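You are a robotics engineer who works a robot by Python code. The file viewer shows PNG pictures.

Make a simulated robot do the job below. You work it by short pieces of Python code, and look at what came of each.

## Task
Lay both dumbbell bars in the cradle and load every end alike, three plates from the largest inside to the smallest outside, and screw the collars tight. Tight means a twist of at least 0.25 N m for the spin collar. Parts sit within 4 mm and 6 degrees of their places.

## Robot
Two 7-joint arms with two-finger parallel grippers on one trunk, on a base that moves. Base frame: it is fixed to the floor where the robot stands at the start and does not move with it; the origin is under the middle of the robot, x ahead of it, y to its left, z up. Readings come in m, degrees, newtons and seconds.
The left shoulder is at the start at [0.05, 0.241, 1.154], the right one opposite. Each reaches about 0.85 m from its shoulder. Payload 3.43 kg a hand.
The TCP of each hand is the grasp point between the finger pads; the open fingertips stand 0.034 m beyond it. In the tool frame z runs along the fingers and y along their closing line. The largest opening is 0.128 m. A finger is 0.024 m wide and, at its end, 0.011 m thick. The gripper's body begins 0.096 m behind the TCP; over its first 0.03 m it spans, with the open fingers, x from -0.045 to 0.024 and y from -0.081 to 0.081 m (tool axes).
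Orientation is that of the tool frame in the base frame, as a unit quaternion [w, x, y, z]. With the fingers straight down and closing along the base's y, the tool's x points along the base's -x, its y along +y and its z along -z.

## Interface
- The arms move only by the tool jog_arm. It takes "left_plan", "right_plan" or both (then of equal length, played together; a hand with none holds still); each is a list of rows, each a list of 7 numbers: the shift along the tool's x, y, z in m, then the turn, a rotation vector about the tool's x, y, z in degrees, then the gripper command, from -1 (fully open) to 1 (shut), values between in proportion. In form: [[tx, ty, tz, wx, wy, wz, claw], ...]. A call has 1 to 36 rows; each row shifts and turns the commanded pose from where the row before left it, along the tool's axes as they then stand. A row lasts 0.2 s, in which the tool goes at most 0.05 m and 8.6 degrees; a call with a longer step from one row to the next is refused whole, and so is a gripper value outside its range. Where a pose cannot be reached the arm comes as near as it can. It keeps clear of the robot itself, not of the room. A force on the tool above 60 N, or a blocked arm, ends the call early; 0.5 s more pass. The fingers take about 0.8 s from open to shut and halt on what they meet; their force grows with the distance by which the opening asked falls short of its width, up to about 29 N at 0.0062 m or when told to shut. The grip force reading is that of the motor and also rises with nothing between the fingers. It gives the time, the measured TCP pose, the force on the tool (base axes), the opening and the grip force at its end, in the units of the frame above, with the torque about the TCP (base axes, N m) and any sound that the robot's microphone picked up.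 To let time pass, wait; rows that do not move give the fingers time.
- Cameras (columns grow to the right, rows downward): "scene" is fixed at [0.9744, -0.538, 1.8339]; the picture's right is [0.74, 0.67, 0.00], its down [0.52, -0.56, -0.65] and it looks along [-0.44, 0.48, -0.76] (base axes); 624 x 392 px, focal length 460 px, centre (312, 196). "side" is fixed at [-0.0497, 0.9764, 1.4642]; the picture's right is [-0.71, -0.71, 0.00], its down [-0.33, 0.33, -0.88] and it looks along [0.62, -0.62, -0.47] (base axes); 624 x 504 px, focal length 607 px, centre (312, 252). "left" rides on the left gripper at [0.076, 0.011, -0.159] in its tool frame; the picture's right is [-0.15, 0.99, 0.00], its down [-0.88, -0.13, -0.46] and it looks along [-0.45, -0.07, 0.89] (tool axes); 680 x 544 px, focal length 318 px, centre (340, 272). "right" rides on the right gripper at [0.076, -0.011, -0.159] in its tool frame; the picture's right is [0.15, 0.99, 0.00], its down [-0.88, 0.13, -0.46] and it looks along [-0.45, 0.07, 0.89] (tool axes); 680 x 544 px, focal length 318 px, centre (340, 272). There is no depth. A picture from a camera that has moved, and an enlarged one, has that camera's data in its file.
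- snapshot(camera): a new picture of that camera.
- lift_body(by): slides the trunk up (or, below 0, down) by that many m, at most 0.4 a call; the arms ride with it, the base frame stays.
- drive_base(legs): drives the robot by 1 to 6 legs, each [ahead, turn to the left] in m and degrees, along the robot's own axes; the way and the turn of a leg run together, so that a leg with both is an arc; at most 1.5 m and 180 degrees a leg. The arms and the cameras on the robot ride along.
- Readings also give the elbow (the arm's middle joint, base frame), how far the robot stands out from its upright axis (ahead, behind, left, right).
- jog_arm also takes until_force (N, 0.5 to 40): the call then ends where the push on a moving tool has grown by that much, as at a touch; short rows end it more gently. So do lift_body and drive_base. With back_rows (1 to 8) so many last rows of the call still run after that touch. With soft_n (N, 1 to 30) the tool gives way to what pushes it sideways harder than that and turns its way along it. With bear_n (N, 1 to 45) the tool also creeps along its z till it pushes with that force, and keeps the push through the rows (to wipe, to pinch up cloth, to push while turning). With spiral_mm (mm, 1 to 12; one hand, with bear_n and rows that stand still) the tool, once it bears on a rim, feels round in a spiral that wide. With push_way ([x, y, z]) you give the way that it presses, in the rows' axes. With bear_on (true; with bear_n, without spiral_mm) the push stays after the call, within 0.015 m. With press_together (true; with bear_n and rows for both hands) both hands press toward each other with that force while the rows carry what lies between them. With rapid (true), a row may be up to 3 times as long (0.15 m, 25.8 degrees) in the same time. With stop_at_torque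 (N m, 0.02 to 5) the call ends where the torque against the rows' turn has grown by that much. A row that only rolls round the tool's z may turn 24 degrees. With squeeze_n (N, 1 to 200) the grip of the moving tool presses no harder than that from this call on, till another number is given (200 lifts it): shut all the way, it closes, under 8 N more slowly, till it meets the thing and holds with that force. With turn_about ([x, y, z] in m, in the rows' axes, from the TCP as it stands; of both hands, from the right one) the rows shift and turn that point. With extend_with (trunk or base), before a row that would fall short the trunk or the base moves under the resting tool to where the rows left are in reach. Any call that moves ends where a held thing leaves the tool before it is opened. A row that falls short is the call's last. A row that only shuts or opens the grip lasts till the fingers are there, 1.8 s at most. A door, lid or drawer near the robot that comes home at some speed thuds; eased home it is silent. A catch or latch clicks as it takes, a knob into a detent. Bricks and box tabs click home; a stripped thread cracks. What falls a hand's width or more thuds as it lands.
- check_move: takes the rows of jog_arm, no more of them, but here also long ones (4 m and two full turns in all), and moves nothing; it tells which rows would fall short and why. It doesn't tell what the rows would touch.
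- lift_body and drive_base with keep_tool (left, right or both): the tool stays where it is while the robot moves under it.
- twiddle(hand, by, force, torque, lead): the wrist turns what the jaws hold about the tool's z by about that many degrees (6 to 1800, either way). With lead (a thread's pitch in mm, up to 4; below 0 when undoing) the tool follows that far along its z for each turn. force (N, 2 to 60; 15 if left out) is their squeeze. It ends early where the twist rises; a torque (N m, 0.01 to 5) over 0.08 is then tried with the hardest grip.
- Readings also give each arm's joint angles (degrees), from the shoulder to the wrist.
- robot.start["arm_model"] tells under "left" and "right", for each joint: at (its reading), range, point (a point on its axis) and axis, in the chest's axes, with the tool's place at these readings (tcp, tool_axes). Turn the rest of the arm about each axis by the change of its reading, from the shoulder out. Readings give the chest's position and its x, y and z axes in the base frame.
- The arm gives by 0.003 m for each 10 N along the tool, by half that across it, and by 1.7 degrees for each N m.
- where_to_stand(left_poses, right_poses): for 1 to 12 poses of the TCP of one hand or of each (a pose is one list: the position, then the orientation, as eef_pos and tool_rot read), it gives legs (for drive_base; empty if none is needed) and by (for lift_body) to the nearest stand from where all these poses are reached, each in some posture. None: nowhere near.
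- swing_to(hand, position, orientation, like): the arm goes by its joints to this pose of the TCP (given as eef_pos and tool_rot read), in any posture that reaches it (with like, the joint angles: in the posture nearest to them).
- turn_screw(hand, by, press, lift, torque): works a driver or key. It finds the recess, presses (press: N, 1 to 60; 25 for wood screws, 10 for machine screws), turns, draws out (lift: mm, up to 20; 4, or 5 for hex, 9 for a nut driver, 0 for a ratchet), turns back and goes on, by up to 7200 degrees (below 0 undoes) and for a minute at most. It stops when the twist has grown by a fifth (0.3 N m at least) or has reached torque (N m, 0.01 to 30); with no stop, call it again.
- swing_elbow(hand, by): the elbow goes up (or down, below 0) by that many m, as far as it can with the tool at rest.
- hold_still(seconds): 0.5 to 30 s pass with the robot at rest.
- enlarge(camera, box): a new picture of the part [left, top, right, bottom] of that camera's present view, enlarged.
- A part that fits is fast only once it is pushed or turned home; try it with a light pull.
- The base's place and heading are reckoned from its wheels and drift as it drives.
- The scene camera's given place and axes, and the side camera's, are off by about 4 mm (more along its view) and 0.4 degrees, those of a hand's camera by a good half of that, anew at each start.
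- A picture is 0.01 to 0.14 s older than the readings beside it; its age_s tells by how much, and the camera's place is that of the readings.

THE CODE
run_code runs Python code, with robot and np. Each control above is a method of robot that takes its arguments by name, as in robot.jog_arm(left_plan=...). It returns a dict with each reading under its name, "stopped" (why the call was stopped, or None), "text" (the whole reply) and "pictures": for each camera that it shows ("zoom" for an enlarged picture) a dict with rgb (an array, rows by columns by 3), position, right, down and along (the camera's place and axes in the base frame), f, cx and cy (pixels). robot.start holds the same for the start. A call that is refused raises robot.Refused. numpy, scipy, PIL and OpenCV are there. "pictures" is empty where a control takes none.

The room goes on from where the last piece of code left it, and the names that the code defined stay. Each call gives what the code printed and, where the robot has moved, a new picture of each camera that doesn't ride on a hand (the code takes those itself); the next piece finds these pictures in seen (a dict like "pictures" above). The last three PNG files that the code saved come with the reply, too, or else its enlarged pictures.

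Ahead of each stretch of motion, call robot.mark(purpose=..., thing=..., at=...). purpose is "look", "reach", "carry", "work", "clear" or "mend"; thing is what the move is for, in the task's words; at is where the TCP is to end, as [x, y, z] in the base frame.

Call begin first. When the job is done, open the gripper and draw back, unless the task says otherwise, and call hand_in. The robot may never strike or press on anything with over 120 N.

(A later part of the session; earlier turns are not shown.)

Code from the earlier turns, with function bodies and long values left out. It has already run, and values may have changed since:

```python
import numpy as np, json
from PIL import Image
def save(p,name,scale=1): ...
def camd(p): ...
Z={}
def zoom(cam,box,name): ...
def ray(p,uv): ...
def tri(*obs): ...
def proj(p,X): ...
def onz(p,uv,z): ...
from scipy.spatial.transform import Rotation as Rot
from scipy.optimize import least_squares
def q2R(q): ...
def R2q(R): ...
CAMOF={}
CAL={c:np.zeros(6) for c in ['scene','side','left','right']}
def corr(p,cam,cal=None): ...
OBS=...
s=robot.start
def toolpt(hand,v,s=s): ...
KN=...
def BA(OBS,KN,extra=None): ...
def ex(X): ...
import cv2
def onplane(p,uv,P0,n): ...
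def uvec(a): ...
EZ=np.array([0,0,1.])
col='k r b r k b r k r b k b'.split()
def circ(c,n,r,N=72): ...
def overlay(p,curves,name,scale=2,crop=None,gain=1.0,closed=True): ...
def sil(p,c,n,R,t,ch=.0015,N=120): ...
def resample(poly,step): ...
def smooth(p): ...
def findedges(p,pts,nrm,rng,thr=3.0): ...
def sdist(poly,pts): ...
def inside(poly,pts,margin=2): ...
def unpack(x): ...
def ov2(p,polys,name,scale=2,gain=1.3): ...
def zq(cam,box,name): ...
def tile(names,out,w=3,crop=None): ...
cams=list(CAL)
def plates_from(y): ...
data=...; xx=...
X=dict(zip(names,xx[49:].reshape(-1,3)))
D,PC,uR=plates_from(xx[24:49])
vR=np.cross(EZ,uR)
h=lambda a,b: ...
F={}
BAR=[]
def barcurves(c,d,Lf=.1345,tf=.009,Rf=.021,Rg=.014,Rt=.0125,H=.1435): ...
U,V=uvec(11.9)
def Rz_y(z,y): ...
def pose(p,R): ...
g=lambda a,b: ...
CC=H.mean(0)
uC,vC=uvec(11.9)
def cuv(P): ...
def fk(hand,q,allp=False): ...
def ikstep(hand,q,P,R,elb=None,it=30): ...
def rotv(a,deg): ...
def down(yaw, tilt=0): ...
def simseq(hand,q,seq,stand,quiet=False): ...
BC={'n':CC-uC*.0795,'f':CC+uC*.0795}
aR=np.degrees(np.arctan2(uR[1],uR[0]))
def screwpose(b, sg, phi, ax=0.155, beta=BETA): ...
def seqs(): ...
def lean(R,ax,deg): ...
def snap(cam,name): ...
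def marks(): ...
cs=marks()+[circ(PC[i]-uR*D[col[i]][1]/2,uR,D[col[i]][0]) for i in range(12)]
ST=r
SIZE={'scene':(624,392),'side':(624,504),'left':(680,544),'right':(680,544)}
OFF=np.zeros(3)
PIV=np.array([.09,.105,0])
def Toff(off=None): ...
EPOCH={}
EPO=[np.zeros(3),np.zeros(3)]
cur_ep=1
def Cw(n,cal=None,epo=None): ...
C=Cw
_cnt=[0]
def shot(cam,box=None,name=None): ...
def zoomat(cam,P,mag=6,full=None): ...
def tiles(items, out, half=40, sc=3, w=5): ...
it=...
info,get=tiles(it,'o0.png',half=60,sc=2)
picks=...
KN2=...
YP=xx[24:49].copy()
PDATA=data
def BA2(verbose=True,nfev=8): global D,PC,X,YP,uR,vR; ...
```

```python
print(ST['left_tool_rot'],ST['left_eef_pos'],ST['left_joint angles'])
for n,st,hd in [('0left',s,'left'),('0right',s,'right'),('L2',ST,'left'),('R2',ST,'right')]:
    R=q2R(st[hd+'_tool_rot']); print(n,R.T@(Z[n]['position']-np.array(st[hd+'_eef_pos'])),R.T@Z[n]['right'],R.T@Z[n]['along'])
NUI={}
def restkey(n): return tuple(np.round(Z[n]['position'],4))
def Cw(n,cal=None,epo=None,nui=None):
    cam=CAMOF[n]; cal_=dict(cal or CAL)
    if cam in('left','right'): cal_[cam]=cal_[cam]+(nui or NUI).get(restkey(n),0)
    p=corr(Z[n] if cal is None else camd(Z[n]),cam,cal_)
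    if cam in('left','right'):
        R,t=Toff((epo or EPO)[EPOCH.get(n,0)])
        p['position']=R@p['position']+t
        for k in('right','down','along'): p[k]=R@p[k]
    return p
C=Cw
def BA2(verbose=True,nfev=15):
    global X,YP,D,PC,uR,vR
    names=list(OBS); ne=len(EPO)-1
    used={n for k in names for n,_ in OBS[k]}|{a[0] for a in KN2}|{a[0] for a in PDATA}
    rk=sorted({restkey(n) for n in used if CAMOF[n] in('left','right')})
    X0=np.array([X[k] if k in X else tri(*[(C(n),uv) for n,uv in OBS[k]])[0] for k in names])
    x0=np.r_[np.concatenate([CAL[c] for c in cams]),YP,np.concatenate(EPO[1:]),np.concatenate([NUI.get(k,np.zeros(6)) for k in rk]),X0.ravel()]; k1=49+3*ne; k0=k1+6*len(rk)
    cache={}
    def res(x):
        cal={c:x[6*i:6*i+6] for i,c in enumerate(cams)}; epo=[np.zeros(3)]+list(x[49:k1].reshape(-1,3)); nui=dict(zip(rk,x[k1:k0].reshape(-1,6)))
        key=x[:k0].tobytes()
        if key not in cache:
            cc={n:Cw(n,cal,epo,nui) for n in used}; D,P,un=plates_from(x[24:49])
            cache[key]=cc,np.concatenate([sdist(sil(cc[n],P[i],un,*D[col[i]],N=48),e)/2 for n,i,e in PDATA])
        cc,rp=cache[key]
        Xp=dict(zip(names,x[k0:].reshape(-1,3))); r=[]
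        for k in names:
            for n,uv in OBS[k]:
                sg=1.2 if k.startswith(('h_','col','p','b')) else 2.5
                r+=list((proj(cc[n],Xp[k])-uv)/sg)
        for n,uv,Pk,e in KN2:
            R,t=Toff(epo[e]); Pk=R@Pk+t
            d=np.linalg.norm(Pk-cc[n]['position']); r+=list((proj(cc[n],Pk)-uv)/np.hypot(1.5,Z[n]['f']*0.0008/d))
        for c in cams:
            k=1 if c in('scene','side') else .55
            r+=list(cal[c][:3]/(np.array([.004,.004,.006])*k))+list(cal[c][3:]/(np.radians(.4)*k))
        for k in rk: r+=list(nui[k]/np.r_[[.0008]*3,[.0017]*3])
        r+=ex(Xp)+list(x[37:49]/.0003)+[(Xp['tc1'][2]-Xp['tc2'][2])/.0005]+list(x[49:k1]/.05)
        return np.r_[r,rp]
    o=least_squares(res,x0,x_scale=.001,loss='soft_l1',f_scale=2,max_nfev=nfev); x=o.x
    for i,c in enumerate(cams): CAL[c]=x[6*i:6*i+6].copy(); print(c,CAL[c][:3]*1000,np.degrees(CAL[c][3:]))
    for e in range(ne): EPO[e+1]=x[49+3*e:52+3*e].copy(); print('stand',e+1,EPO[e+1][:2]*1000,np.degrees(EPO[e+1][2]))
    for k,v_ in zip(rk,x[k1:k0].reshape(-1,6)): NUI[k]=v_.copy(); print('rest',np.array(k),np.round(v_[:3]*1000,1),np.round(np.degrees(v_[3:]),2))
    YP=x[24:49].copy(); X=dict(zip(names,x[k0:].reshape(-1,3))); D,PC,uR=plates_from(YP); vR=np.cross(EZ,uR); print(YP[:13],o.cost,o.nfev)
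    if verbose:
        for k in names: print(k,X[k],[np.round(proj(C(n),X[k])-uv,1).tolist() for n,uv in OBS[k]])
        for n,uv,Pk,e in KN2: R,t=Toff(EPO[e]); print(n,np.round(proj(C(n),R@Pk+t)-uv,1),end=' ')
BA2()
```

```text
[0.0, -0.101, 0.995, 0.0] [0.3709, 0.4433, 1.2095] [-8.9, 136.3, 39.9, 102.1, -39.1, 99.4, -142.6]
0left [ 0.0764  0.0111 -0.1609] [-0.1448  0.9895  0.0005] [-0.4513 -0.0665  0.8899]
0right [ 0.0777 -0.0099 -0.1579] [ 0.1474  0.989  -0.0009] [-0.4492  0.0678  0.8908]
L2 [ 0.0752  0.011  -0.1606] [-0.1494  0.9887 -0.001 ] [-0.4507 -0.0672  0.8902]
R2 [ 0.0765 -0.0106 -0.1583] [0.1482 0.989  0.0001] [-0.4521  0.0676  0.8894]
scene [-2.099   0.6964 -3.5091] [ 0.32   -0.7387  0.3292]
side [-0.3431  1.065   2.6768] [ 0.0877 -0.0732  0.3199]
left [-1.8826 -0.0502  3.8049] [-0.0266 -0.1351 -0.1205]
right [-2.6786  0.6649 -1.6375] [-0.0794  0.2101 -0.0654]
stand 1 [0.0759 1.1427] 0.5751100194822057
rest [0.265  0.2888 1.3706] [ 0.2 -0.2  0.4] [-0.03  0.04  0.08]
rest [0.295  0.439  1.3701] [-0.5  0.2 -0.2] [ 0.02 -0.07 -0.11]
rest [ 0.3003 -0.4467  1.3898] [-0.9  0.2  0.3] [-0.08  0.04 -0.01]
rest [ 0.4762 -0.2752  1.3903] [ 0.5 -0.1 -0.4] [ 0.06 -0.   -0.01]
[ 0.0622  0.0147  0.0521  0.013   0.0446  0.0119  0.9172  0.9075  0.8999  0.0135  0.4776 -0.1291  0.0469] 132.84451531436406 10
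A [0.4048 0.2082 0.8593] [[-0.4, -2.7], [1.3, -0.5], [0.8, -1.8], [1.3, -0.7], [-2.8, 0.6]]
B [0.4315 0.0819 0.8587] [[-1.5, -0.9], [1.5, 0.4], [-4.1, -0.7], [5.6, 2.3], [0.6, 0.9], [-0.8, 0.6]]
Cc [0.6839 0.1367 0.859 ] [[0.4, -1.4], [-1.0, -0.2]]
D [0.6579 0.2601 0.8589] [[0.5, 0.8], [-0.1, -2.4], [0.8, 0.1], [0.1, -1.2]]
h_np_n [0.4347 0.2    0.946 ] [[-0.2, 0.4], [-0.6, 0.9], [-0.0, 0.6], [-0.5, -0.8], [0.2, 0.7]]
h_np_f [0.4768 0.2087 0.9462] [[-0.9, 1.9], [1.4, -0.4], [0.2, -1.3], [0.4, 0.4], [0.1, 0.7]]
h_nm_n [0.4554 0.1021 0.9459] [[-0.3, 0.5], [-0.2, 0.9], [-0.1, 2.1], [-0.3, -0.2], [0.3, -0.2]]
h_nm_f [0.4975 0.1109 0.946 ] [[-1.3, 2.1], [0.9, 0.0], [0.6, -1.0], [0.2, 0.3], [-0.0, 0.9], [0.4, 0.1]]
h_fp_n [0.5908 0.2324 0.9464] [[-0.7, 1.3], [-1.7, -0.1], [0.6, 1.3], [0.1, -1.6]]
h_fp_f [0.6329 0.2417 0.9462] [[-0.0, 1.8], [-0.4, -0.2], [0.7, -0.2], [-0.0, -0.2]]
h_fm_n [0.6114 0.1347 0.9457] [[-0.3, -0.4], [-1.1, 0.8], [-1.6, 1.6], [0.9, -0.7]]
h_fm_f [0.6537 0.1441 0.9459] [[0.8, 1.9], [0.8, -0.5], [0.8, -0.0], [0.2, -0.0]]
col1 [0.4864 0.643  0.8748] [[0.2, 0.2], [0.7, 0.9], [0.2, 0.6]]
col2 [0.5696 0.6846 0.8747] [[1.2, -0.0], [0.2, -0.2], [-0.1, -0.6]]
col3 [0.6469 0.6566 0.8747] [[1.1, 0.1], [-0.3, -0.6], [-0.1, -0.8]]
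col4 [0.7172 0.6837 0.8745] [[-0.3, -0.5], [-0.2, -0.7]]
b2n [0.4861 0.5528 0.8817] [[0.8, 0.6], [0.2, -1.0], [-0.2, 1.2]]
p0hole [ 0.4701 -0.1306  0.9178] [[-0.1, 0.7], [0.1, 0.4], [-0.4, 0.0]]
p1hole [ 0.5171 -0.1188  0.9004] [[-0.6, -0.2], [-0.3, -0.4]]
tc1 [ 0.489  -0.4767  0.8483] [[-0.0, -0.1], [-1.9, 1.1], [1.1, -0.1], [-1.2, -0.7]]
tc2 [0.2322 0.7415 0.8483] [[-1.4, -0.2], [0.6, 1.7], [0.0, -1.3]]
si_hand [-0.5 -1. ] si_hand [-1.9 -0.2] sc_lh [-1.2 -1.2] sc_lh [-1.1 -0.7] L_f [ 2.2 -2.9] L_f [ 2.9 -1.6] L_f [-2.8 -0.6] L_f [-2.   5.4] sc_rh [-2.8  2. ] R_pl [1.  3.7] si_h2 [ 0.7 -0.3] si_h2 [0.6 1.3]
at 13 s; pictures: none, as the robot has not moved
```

```python
def refresh():
    global CC,BC,BAR,aR,uC,vC,aC
    H=np.array([X[k] for k in X if k.startswith('h_')]); CC=H.mean(0)
    a=[X['h_fp_n']-X['h_np_n'],X['h_fp_f']-X['h_np_f'],X['h_fm_n']-X['h_nm_n'],X['h_fm_f']-X['h_nm_f']]
    b=[X['h_np_n']-X['h_nm_n'],X['h_np_f']-X['h_nm_f'],X['h_fp_n']-X['h_fm_n'],X['h_fp_f']-X['h_fm_f']]
    A=np.mean(a,0);B=np.mean(b,0); aC=(2*np.degrees(np.arctan2(A[1],A[0]))+np.degrees(np.arctan2(-B[0],B[1])))/3
    uC,vC=uvec(aC); sp=np.linalg.norm(A)/2
    BC={'n':CC-uC*sp,'f':CC+uC*sp}
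    for k in BC: BC[k][2]=.9355
    aR=np.degrees(np.arctan2(uR[1],uR[0])); print(CC,aC,sp,np.linalg.norm(B),aR)
refresh()
for k,ob in {'b1nf':[('si_b1',h(597,292)),('sc_b1',h(349,423))],'b2nf':[('si_b1',h(242,607)),('sc_b1',h(423,272))],
 'b1ff':[('si_b2',h(984,373)),('sc_b1',h(798,566))],'b2ff':[('si_b2',h(607,652)),('sc_b1',h(860,405))]}.items():
    F[k],e=tri(*[(C(n),uv) for n,uv in ob])
BAR=[]
for b in('b1','b2'):
    d=F[b+'ff']-F[b+'nf']; BAR.append(((F[b+'nf']+F[b+'ff'])/2,d/np.linalg.norm(d))); print(BAR[-1],np.degrees(np.arctan2(d[1],d[0])))
def toW(P,R):
    Ro,t=Toff(EPO[cur_ep]); return Ro@P+t,Ro@R
def toB(P,R):
    Ro,t=Toff(EPO[cur_ep]); return Ro.T@(P-t),Ro.T@R
def meas(hd,st=None):
    st=st or ST; return toW(np.array(st[hd+'_eef_pos']),q2R(st[hd+'_tool_rot']))
CMD={hd:meas(hd) for hd in('left','right')}; GAP={'left':.128,'right':.128}
def claw(gap): return float(np.clip(1-2*gap/.128,-1,1))
def ang(R): return np.degrees(np.linalg.norm(Rot.from_matrix(R).as_rotvec()))
def W(P,R=None,gap=None,v=.045,blend=0.,w=8.2,wait=0): return dict(P=np.array(P,float),R=R,gap=gap,v=v,blend=blend,w=w,wait=wait)
def path(hd,wps,start=None,gap0=None,acc=.022):
    """poses (one a row) through the waypoints; v is m a row on the way to each, blend rounds its corner, wait adds still rows"""
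    P0,R0=start or CMD[hd]; gap=GAP[hd] if gap0 is None else gap0
    out=[];grp=[]
    for i,wp in enumerate(wps):
        grp.append(wp)
        if wp['blend']==0 or i==len(wps)-1:
            Ps=[P0];Rs=[R0];gs=[]
            for q in grp:
                Ps.append(q['P']);Rs.append(Rs[-1] if q['R'] is None else q['R']); gap=gap if q['gap'] is None else q['gap']; gs.append(gap)
            n=len(grp); Ls=[np.linalg.norm(Ps[k+1]-Ps[k]) for k in range(n)]
            def at(t):
                k=min(int(t),n-1);f=t-k
                return Ps[k]+(Ps[k+1]-Ps[k])*f,Rot.from_rotvec(Rot.from_matrix(Rs[k+1]@Rs[k].T).as_rotvec()*f).as_matrix()@Rs[k]
            T=np.linspace(0,n,60*n+1); PP=[];RR=[]
            for t in T:
                p,R=at(t); j=int(round(t))
                if 0<j<n:
                    b=grp[j-1]['blend']; f0=min(.5,b/max(Ls[j-1],1e-6)); f1=min(.5,b/max(Ls[j],1e-6))
                    if j-f0<t<j+f1:
                        s_=(t-(j-f0))/f0/2 if t<j else .5+(t-j)/f1/2
                        p=(1-s_)**2*at(j-f0)[0]+2*s_*(1-s_)*Ps[j]+s_**2*at(j+f1)[0]
                PP.append(p);RR.append(R)
            seg=np.minimum((T[:-1]+1e-9).astype(int),n-1)
            dl=np.array([np.linalg.norm(PP[k+1]-PP[k]) for k in range(len(T)-1)]); da=np.array([ang(RR[k+1]@RR[k].T) for k in range(len(T)-1)])
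            ds=np.maximum(np.maximum(dl,da*.045/8.2),1e-9)
            vm=ds/np.maximum(np.maximum(dl/np.array([grp[k]['v'] for k in seg]),da/np.array([grp[k]['w'] for k in seg])),1e-9); vm=np.minimum(vm,.14)
            vv=np.r_[.006,np.minimum(vm[:-1],vm[1:]),.004]
            for k in range(len(ds)): vv[k+1]=min(vv[k+1],np.sqrt(vv[k]**2+2*acc*ds[k]))
            for k in range(len(ds))[::-1]: vv[k]=min(vv[k],np.sqrt(vv[k+1]**2+2*acc*ds[k]))
            tt=np.r_[0,np.cumsum(ds/np.minimum(vm,(vv[:-1]+vv[1:])/2))]
            if ds.sum()>1e-5:
                N=int(np.ceil(tt[-1]-1e-6))
                for m in range(1,N+1):
                    x=np.interp(m*tt[-1]/N,tt,np.arange(len(tt))); k=min(int(x),len(ds)-1); f=x-k
                    out.append((PP[k]+(PP[k+1]-PP[k])*f,Rot.from_rotvec(Rot.from_matrix(RR[k+1]@RR[k].T).as_rotvec()*f).as_matrix()@RR[k],gs[seg[k]]))
            P0,R0=Ps[-1],Rs[-1]
            out+=[(P0,R0,gap)]*wp['wait']; grp=[]
    return out
def rows(hd,poses,start=None):
    P,R=start or CMD[hd]; out=[]
    for p,r_,gp in poses:
        out.append([float(a) for a in R.T@(p-P)]+[float(a) for a in np.degrees(Rot.from_matrix(R.T@r_).as_rotvec())]+[claw(gp)]); P,R=p,r_
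    return out
def brief(r,hds):
    for hd in hds:
        P,R=meas(hd,r); Pc,Rc=CMD[hd]
        print(f"{hd} t={r['time_s']} at",P,'meas-cmd mm',np.round((P-Pc)*1000,1),'deg',np.round(np.degrees(Rot.from_matrix(R@Rc.T).as_rotvec()),2),'F',r[hd+'_ft_force'],'T',r[hd+'_ft_torque'],'gap',r[hd+'_finger_gap'],'grip',r[hd+'_gripper_force'],'q',r[hd+'_joint angles'],'chest z',r['chest position'][2])
    ex_=[l for l in r['text'].split('\n') if not l.startswith(('time_s','left_e','left_t','left_f','left_g','left_j','right_e','right_t','right_f','right_g','right_j','trunk travel','robot x','stands out','chest ','stops so far'))]
    if ex_: print('  >>',' | '.join(ex_))
def run(plans,quiet=False,**kw):
    global ST
    n=max(len(p) for p in plans.values()); plans={hd:p+[p[-1]]*(n-len(p)) for hd,p in plans.items()}
    for k in range(0,n,36):
        r=robot.jog_arm(**{hd+'_plan':rows(hd,p[k:k+36]) for hd,p in plans.items()},**kw); ST=r
        for hd,p in plans.items(): l=p[k:k+36][-1]; CMD[hd]=(l[0],l[1]); GAP[hd]=l[2]
        if not quiet or r['stopped']: brief(r,plans)
        if r['stopped'] or 'now the measured' in r['text']:
            for hd in plans: CMD[hd]=meas(hd)
            print('STOPPED:',r['stopped']); break
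    return r
def go(hd,wps,**kw): return run({hd:path(hd,wps)},**kw)
def chk(hd,wps):
    p=path(hd,wps); q=p if len(p)<=36 else [p[i] for i in np.linspace(0,len(p)-1,36).round().astype(int)]
    print(len(p),'rows;',robot.check_move(**{hd+'_plan':rows(hd,q)})['text'])
def mark(purpose,thing,P): robot.mark(purpose=purpose,thing=thing,at=[float(a) for a in toB(np.array(P),np.eye(3))[0]])
def chestT():
    A=np.array(ST['chest axes']).T; return toW(np.array(ST['chest position']),A)
def ikW(hd,q,P,R,it=40):
    Pc,Rc=chestT(); return ikstep(hd,q,Rc.T@(P-Pc),Rc.T@R,it=it)
def preview(hd,q1):
    q0=np.array(ST[hd+'_joint angles']); Pc,Rc=chestT()
    for t in np.linspace(0,1,9):
        T,RT,pts,_=fk(hd,q0+(q1-q0)*t,True); f=lambda p:(lambda w:np.round([w@U,w@V,w[2]],3))(Rc@p+Pc)
        print(round(t,2),'tcp',f(T),'wrist',f(pts[5]),'elbow',f(pts[3]),'z',np.round(RT[:,2],2))
aB=14.55
Rb=down(aB,10); Pb1=BAR[0][0]-Rb[:,2]*.020
q1,ep,er,el=ikW('left',[88,44,-90,70,-90,80,-150],Pb1-Rb[:,2]*.09,Rb); print(q1,ep,er); preview('left',q1)
```

```text
[0.5441 0.1718 0.946 ] 11.893876862611139 0.0797394933622914 0.09989187006784063 13.461096085956807
(array([0.6439, 0.5158, 0.8818]), array([0.9679, 0.2512, 0.0004])) 14.54811369010239
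(array([0.625 , 0.5883, 0.8819]), array([0.9678, 0.2519, 0.0025])) 14.587602652813093
[  99.4434   39.12    -93.2912   70.1266  -89.5226   86.6469 -146.5894] 1.2050916642731173e-06 0.0004988979885529943
0.0 tcp [0.452 0.362 1.21 ] wrist [0.453 0.362 1.446] elbow [0.211 0.529 1.382] z [-0.  0. -1.]
0.12 tcp [0.465 0.46  1.211] wrist [0.431 0.492 1.443] elbow [0.163 0.576 1.335] z [ 0.14 -0.14 -0.98]
0.25 tcp [0.473 0.535 1.175] wrist [0.415 0.597 1.396] elbow [0.141 0.611 1.273] z [ 0.24 -0.27 -0.93]
0.38 tcp [0.492 0.57  1.113] wrist [0.427 0.659 1.321] elbow [0.15  0.63  1.207] z [ 0.28 -0.38 -0.88]
0.5 tcp [0.53  0.56  1.045] wrist [0.471 0.67  1.245] elbow [0.187 0.634 1.152] z [ 0.25 -0.47 -0.85]
0.62 tcp [0.579 0.514 0.993] wrist [0.536 0.631 1.193] elbow [0.244 0.621 1.119] z [ 0.18 -0.5  -0.85]
0.75 tcp [0.628 0.453 0.965] wrist [0.602 0.556 1.176] elbow [0.31  0.594 1.117] z [ 0.11 -0.43 -0.89]
0.88 tcp [0.673 0.4   0.962] wrist [0.651 0.462 1.189] elbow [0.369 0.555 1.144] z [ 0.09 -0.26 -0.96]
1.0 tcp [0.717 0.371 0.99 ] wrist [0.676 0.369 1.223] elbow [0.41  0.505 1.194] z [ 0.17  0.01 -0.98]
at 13 s; pictures: none, as the robot has not moved
```

```python
def swing(hd,P,R,like):
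    global ST
    p,r_=toB(P,R); r=robot.swing_to(hand=hd,position=[float(a) for a in p],orientation=R2q(r_),like=[float(a) for a in like]); ST=r
    CMD[hd]=(P,R) if not r['stopped'] else meas(hd)
    brief(r,[hd]); return r
Pa=Pb1-Rb[:,2]*.115
q1,ep,er,el=ikW('left',[88,44,-90,70,-90,80,-150],Pa,Rb)
mark('reach','first dumbbell bar',Pb1)
swing('left',Pa,Rb,q1)
n=shot('left'); overlay(C(n),barcurves(*BAR[0],Lf=.13,tf=.01,Rf=.0205,Rg=.0135,H=.145)+barcurves(*BAR[1],Lf=.13,tf=.01,Rf=.0205,Rg=.0135,H=.145)+marks(),'o0.png',2,crop=(100,60,680,400))
```

```text
left t=17.1 at [0.6204 0.5103 1.0151] meas-cmd mm [-0.7  0.4  0.4] deg [ 0.19 -0.14 -0.13] F [0.3, 0.5, -0.6] T [-0.01, -0.03, -0.01] gap 0.1281 grip 0.0 q [101.1, 39.3, -91.3, 70.5, -89.4, 89.8, -146.7] chest z 1.1551
at 17 s; pictures: scene, side, o0.png
```

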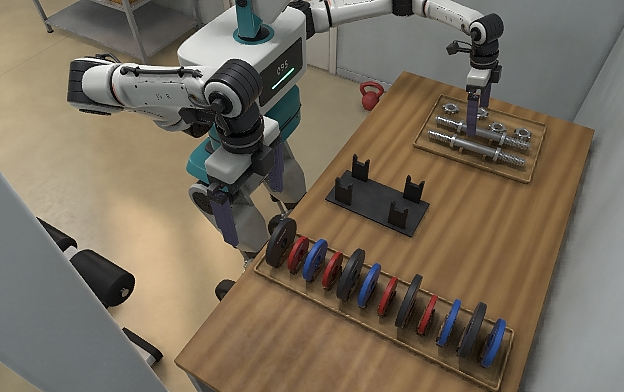

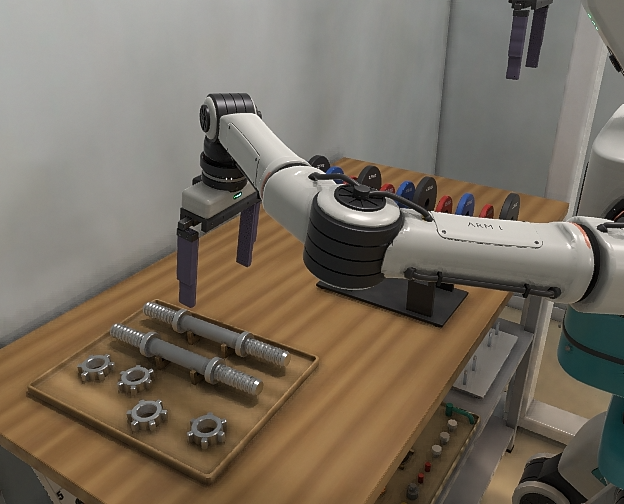

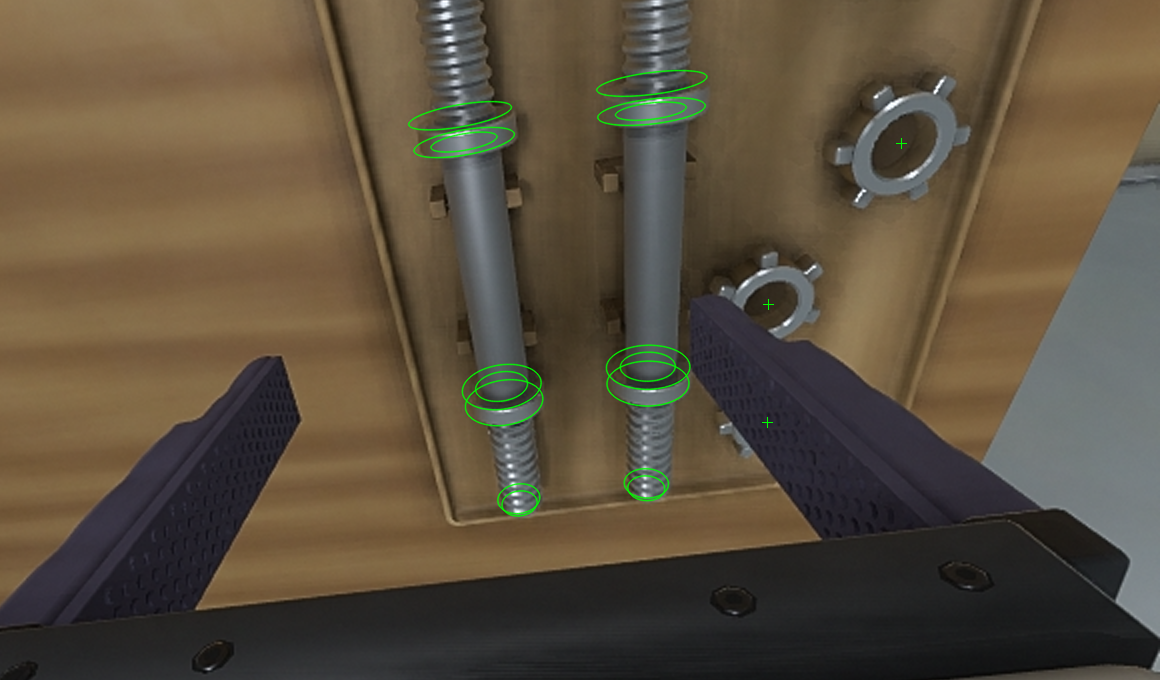

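```python
go('left',[W(Pb1-Rb[:,2]*.04,gap=.05,v=.018,blend=.01),W(Pb1,v=.015),W(Pb1,gap=0,wait=3)])
Rp=lean(down(aC+90,10),vC,-10); Pp=BC['f']-Rp[:,2]*.020
chk('left',[W(Pb1+EZ*.12,v=.03,blend=.05),W(Pp+EZ*.075,Rp,blend=.02),W(Pp+EZ*.035,v=.02)])
```

```text
left t=20.1 at [0.6405 0.5165 0.9023] meas-cmd mm [-0.   1.6  0.8] deg [ 0.26  0.21 -0.11] F [-1.2, 1.7, 0.5] T [0.04, 0.14, 0.01] gap 0.025 grip 29.0 q [89.8, 37.0, -93.8, 65.8, -94.0, 78.1, -148.2] chest z 1.1551
  >> left_mean force: [-1.45, 1.37, 0.53] | right_mean force: [-0.33, -0.11, -0.08] | left joints allow a turn about the tool's z of: [20.0, -320.0]
18 rows; every row is in reach
at 20 s; pictures: scene, side
```

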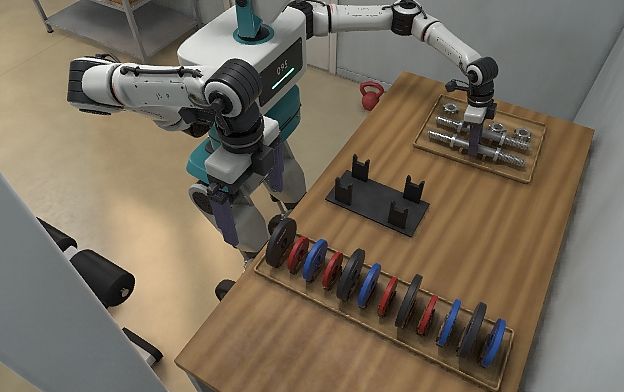

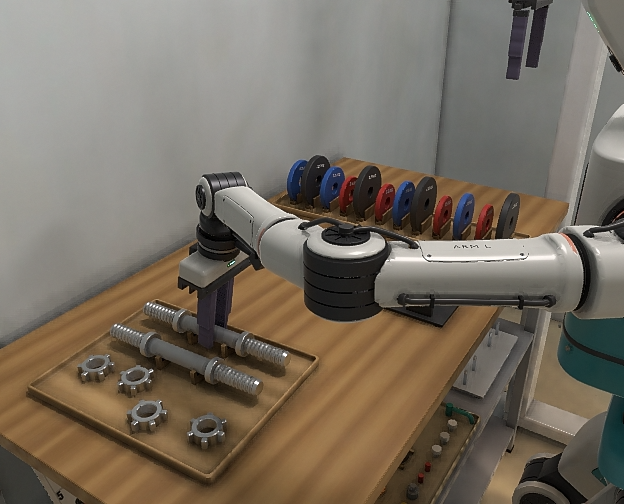

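```python
mark('carry','first dumbbell bar',Pp)
go('left',[W(Pb1+EZ*.12,v=.03,blend=.05),W(Pp+EZ*.075,Rp,blend=.02),W(Pp+EZ*.035,v=.02,wait=2)])
def heldbar(hd,c_t,d_t):
    P,R=meas(hd); return P+R@c_t,R@d_t
bc=lambda c,d:barcurves(c,d,Lf=.13,tf=.01,Rf=.0205,Rg=.0135,H=.145)
c,d=heldbar('left',np.array([0,0,.02]),Rb.T@BAR[0][1]); print(c,d)
n1=zoomat('scene',c,3.5); n2=zoomat('side',c,3.5); n3=shot('left')
for i,n in enumerate([n1,n2,n3]): overlay(C(n),bc(c,d)+marks(),f'o{i}.png',1.5)
```

```text
left t=24.2 at [0.621  0.1849 0.9909] meas-cmd mm [1.5 0.7 1. ] deg [ 0.04 -0.27 -0.44] F [1.1, 0.6, -11.4] T [-0.07, 0.01, 0.0] gap 0.025 grip 28.7 q [101.2, -5.2, -94.3, 61.3, -91.2, 95.5, -24.4] chest z 1.1527
  >> left_mean force: [0.09, 0.2, -11.86] | right_mean force: [0.04, 0.07, 0.11] | left joints allow a turn about the tool's z of: [140.0, -190.0]
[0.6238 0.189  0.9715] [-0.1986  0.9801  0.0002]
at 24 s; pictures: scene, side, o0.png, o1.png, o2.png
```

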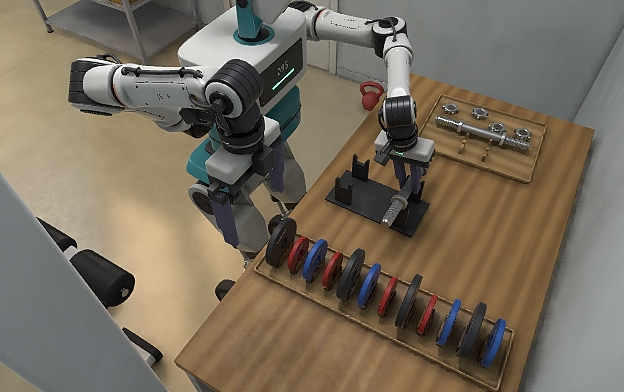

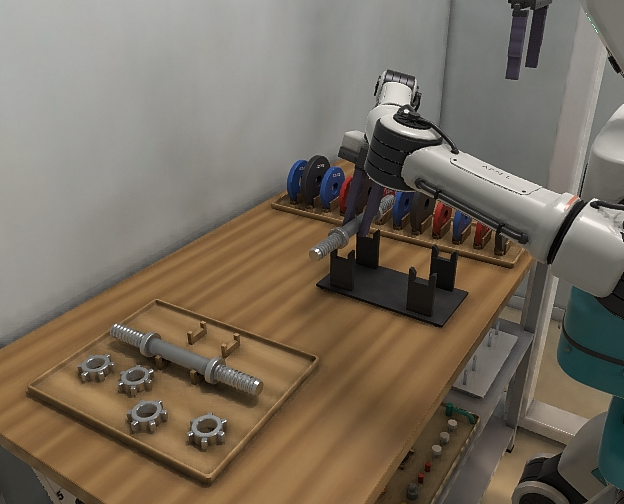

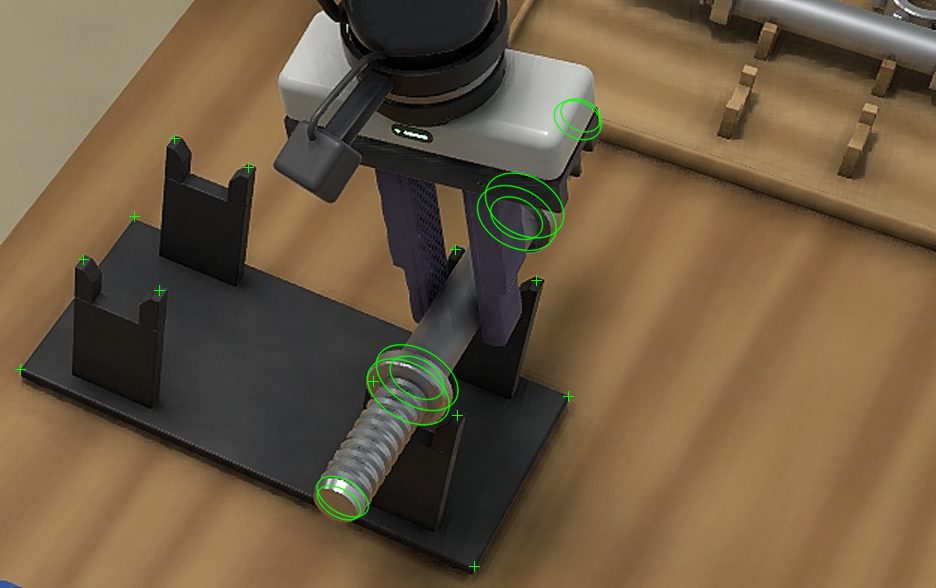

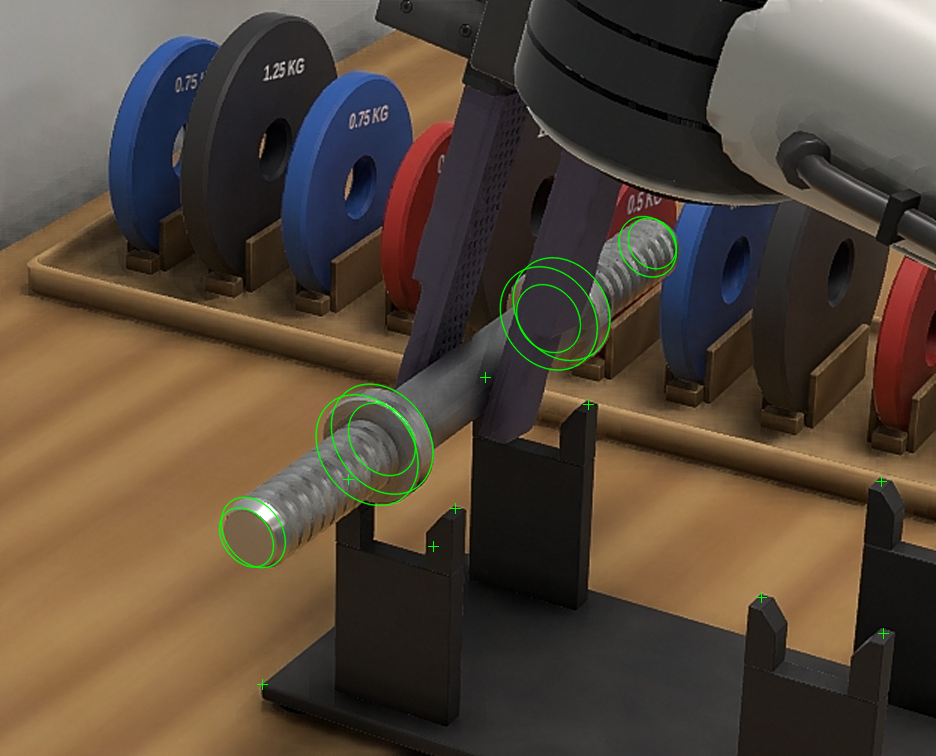

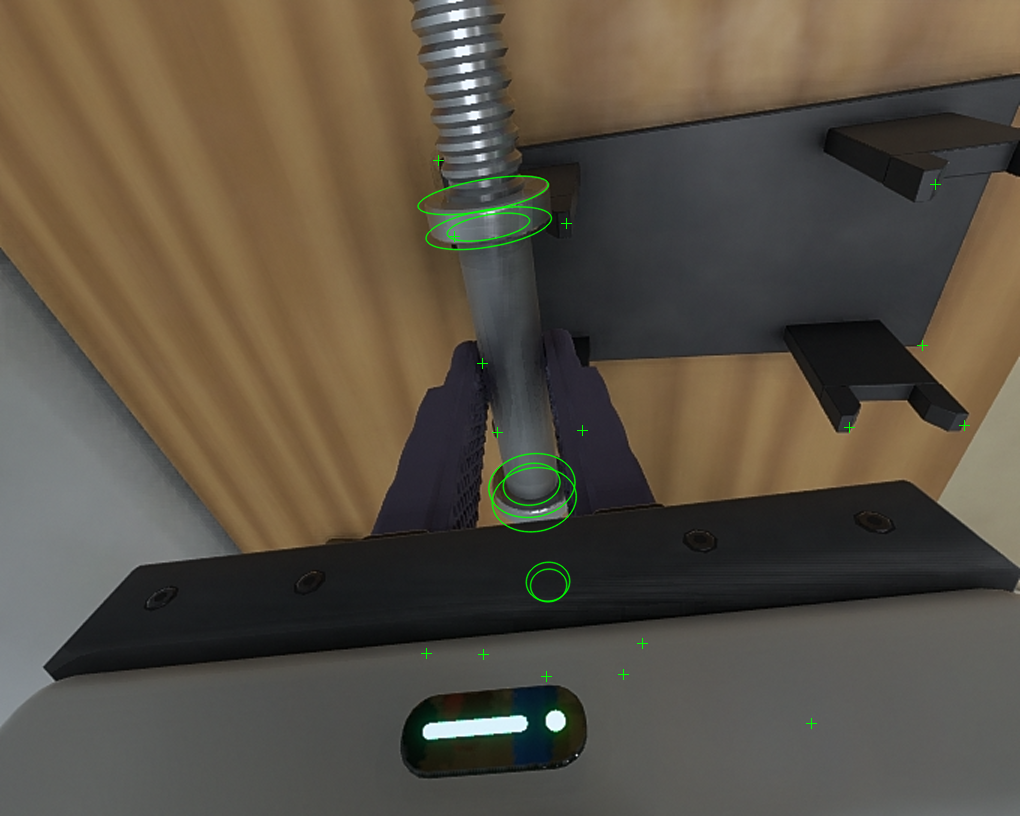

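```python
Rp2=rotv(EZ,.35)@Rp; Pp2=Pp-uC*.0012
go('left',[W(Pp2+EZ*.012,Rp2,v=.012,blend=.005),W(Pp2-EZ*.002,v=.005)],until_force=8)
c,d=heldbar('left',np.array([0,0,.02]),Rb.T@BAR[0][1]); print(c,d,BC['f'])
```

```text
left t=26.1 at [0.6185 0.1845 0.9534] meas-cmd mm [0.2 0.5 0.5] deg [-0.22 -0.05  0.02] F [0.2, 0.2, -6.6] T [-0.21, 0.0, -0.13] gap 0.025 grip 29.0 q [97.9, -4.7, -96.3, 62.7, -92.9, 92.7, -22.2] chest z 1.1527
  >> left joints allow a turn about the tool's z of: [150.0, -190.0]
[0.6211 0.1885 0.934 ] [-0.2125  0.9771 -0.0035] [0.6222 0.1883 0.9355]
at 26 s; pictures: scene, side
```

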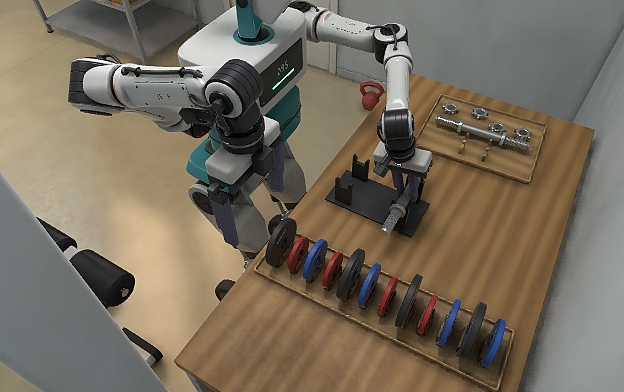

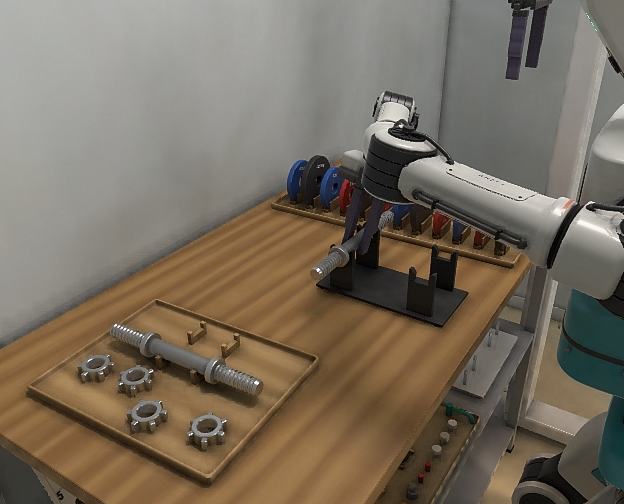

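```python
Pb2=BAR[1][0]-Rb[:,2]*.020
mark('clear','first dumbbell bar',Pp2+EZ*.08)
go('left',[W(CMD['left'][0],gap=.044,wait=3)],quiet=True)
mark('reach','second dumbbell bar',Pb2)
go('left',[W(Pp2-Rp2[:,2]*.085,v=.03,blend=.035),W(Pb2-Rb[:,2]*.10,Rb,blend=.04),W(Pb2-Rb[:,2]*.02,v=.03,blend=.005),W(Pb2,v=.012),W(Pb2,gap=0,wait=3)])
n1=zoomat('scene',BC['f'],4); n2=zoomat('side',BC['f'],4)
for i,n in enumerate([n1,n2]): overlay(C(n),bc(BC['f'],vC),f'o{i}.png',1.5)
```

```text
left t=32.9 at [0.6209 0.5883 0.9007] meas-cmd mm [-0.7  0.9 -0.9] deg [ 0.2  -0.26 -0.01] F [-0.8, 1.6, 0.4] T [0.02, 0.2, 0.0] gap 0.0246 grip 29.3 q [89.1, 43.6, -93.0, 63.2, -93.1, 77.0, -157.5] chest z 1.1574
  >> left_mean force: [-0.75, 1.83, 0.37] | right_mean force: [-0.1, 0.09, 0.07] | left joints allow a turn about the tool's z of: [10.0, -330.0]
at 33 s; pictures: scene, side, o0.png, o1.png
```

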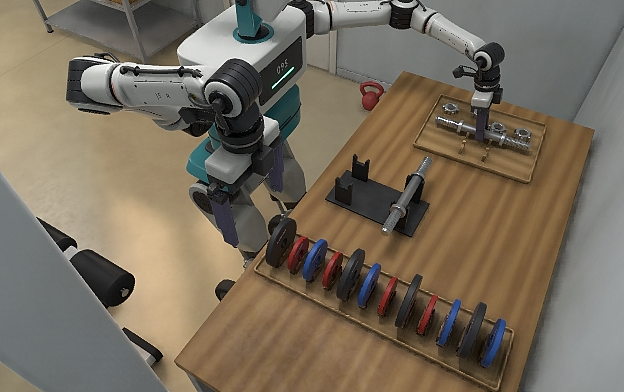

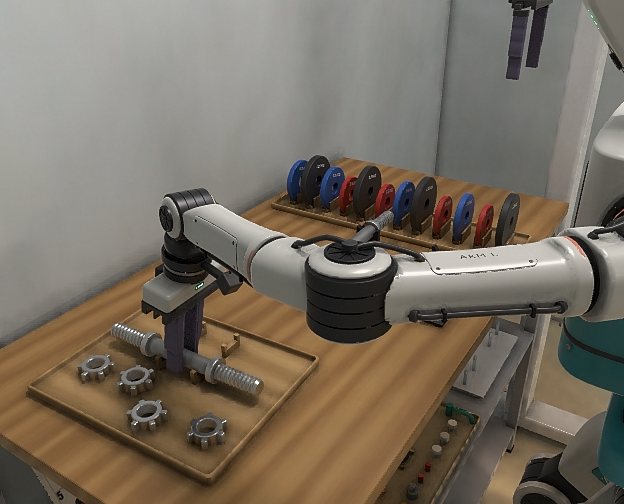

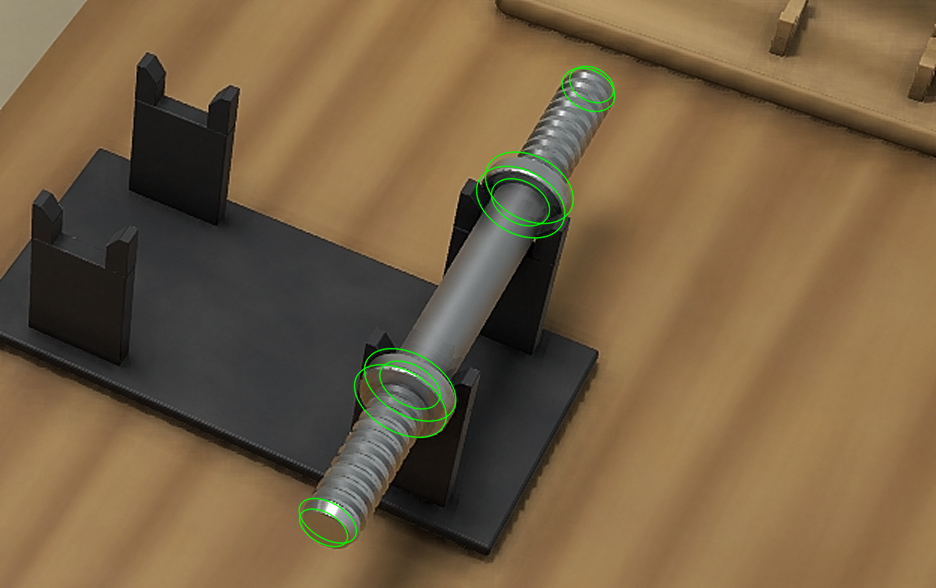

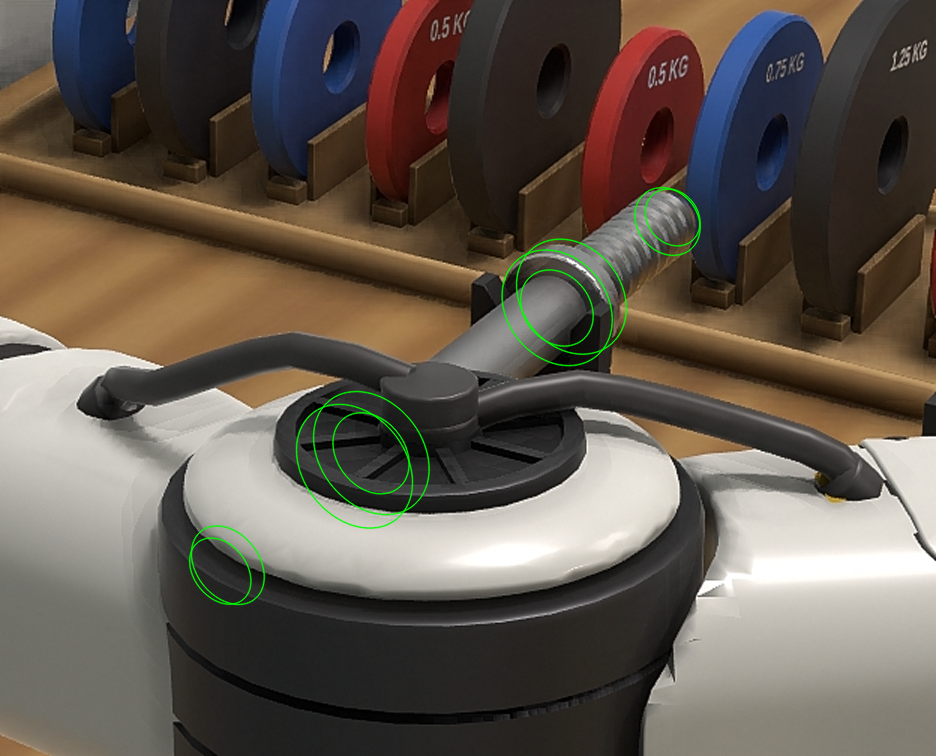

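```python
Rp=down(aC+90,10); Pp=BC['n']-Rp[:,2]*.020
mark('carry','second dumbbell bar',Pp)
wp=[W(Pb2+EZ*.12,v=.03,blend=.05),W(Pp+EZ*.075,Rp,blend=.02),W(Pp+EZ*.035,v=.02)]
chk('left',wp); go('left',wp)
c,d=heldbar('left',np.array([0,0,.02]),Rb.T@BAR[1][1]); print(c,d,BC['n'],vC)
n1=zoomat('scene',c,3.5); n2=zoomat('side',c,3.5)
for i,n in enumerate([n1,n2]): overlay(C(n),bc(c,d)+bc(BC['f'],vC),f'o{i}.png',1.5)
```

```text
18 rows; every row is in reach
left t=37.0 at [0.4648 0.1515 0.9883] meas-cmd mm [-2.  -0.5 -1.9] deg [-0.15  0.07 -0.16] F [-0.3, 1.0, -11.1] T [-0.09, -0.02, 0.02] gap 0.0246 grip 28.9 q [105.8, 1.1, -95.2, 91.3, -74.4, 94.8, -1.4] chest z 1.1605
  >> left joints allow a turn about the tool's z of: [170.0, -190.0]
[0.4641 0.1549 0.9686] [-0.2041  0.979   0.0002] [0.4661 0.1554 0.9355] [-0.2061  0.9785  0.    ]
at 37 s; pictures: scene, side, o0.png, o1.png
```

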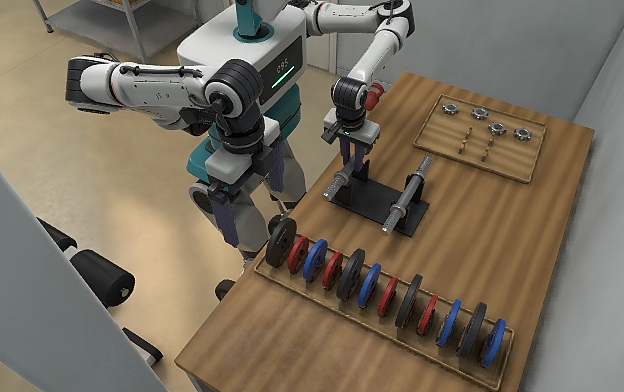

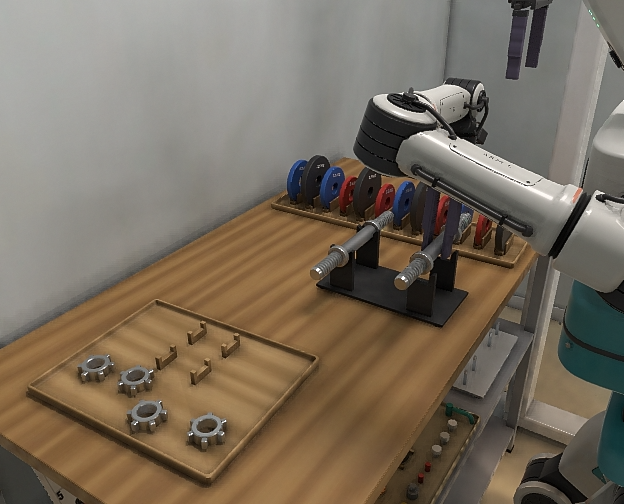

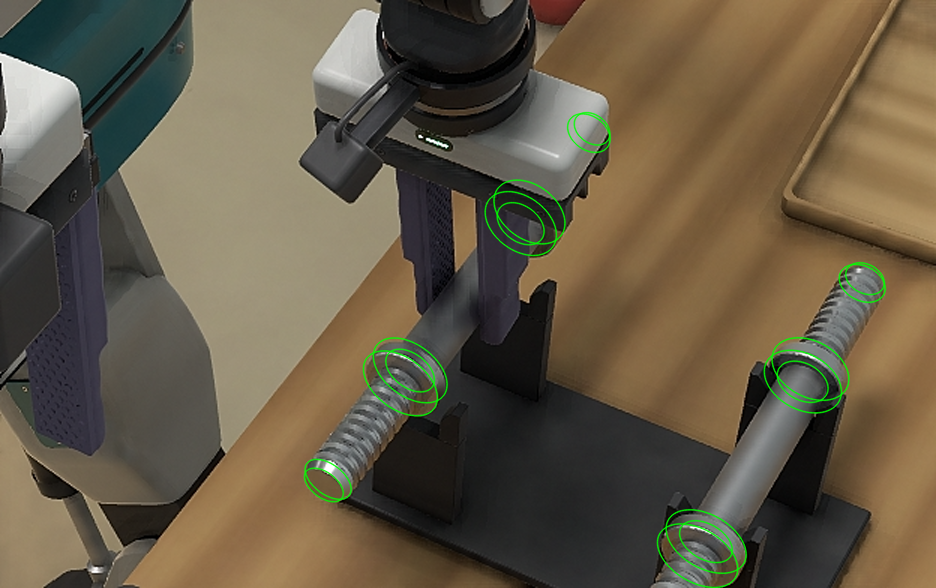

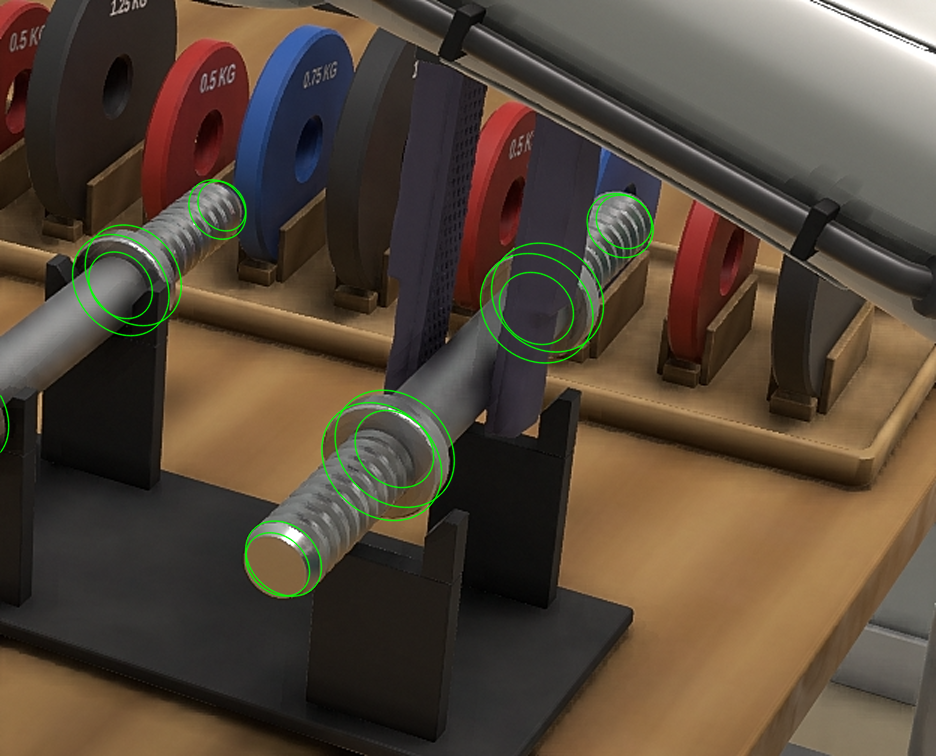

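```python
Pp2=Pp+uC*.0012
go('left',[W(Pp2+EZ*.012,Rp,v=.012,blend=.005),W(Pp2-EZ*.0015,v=.005)],until_force=8)
c,d=heldbar('left',np.array([0,0,.02]),Rb.T@BAR[1][1]); print(c,d,BC['n'])
```

```text
left t=38.7 at [0.4679 0.1523 0.9537] meas-cmd mm [-0.1  0.1  0. ] deg [-0.07  0.13  0.1 ] F [-2.9, 0.0, -9.6] T [0.07, 0.08, 0.04] gap 0.0246 grip 28.6 q [102.7, 0.5, -98.1, 91.4, -77.4, 92.1, -1.0] chest z 1.1603
  >> left joints allow a turn about the tool's z of: [170.0, -180.0]
[0.4672 0.1557 0.934 ] [-0.2084  0.978   0.0018] [0.4661 0.1554 0.9355]
at 39 s; pictures: scene, side
```

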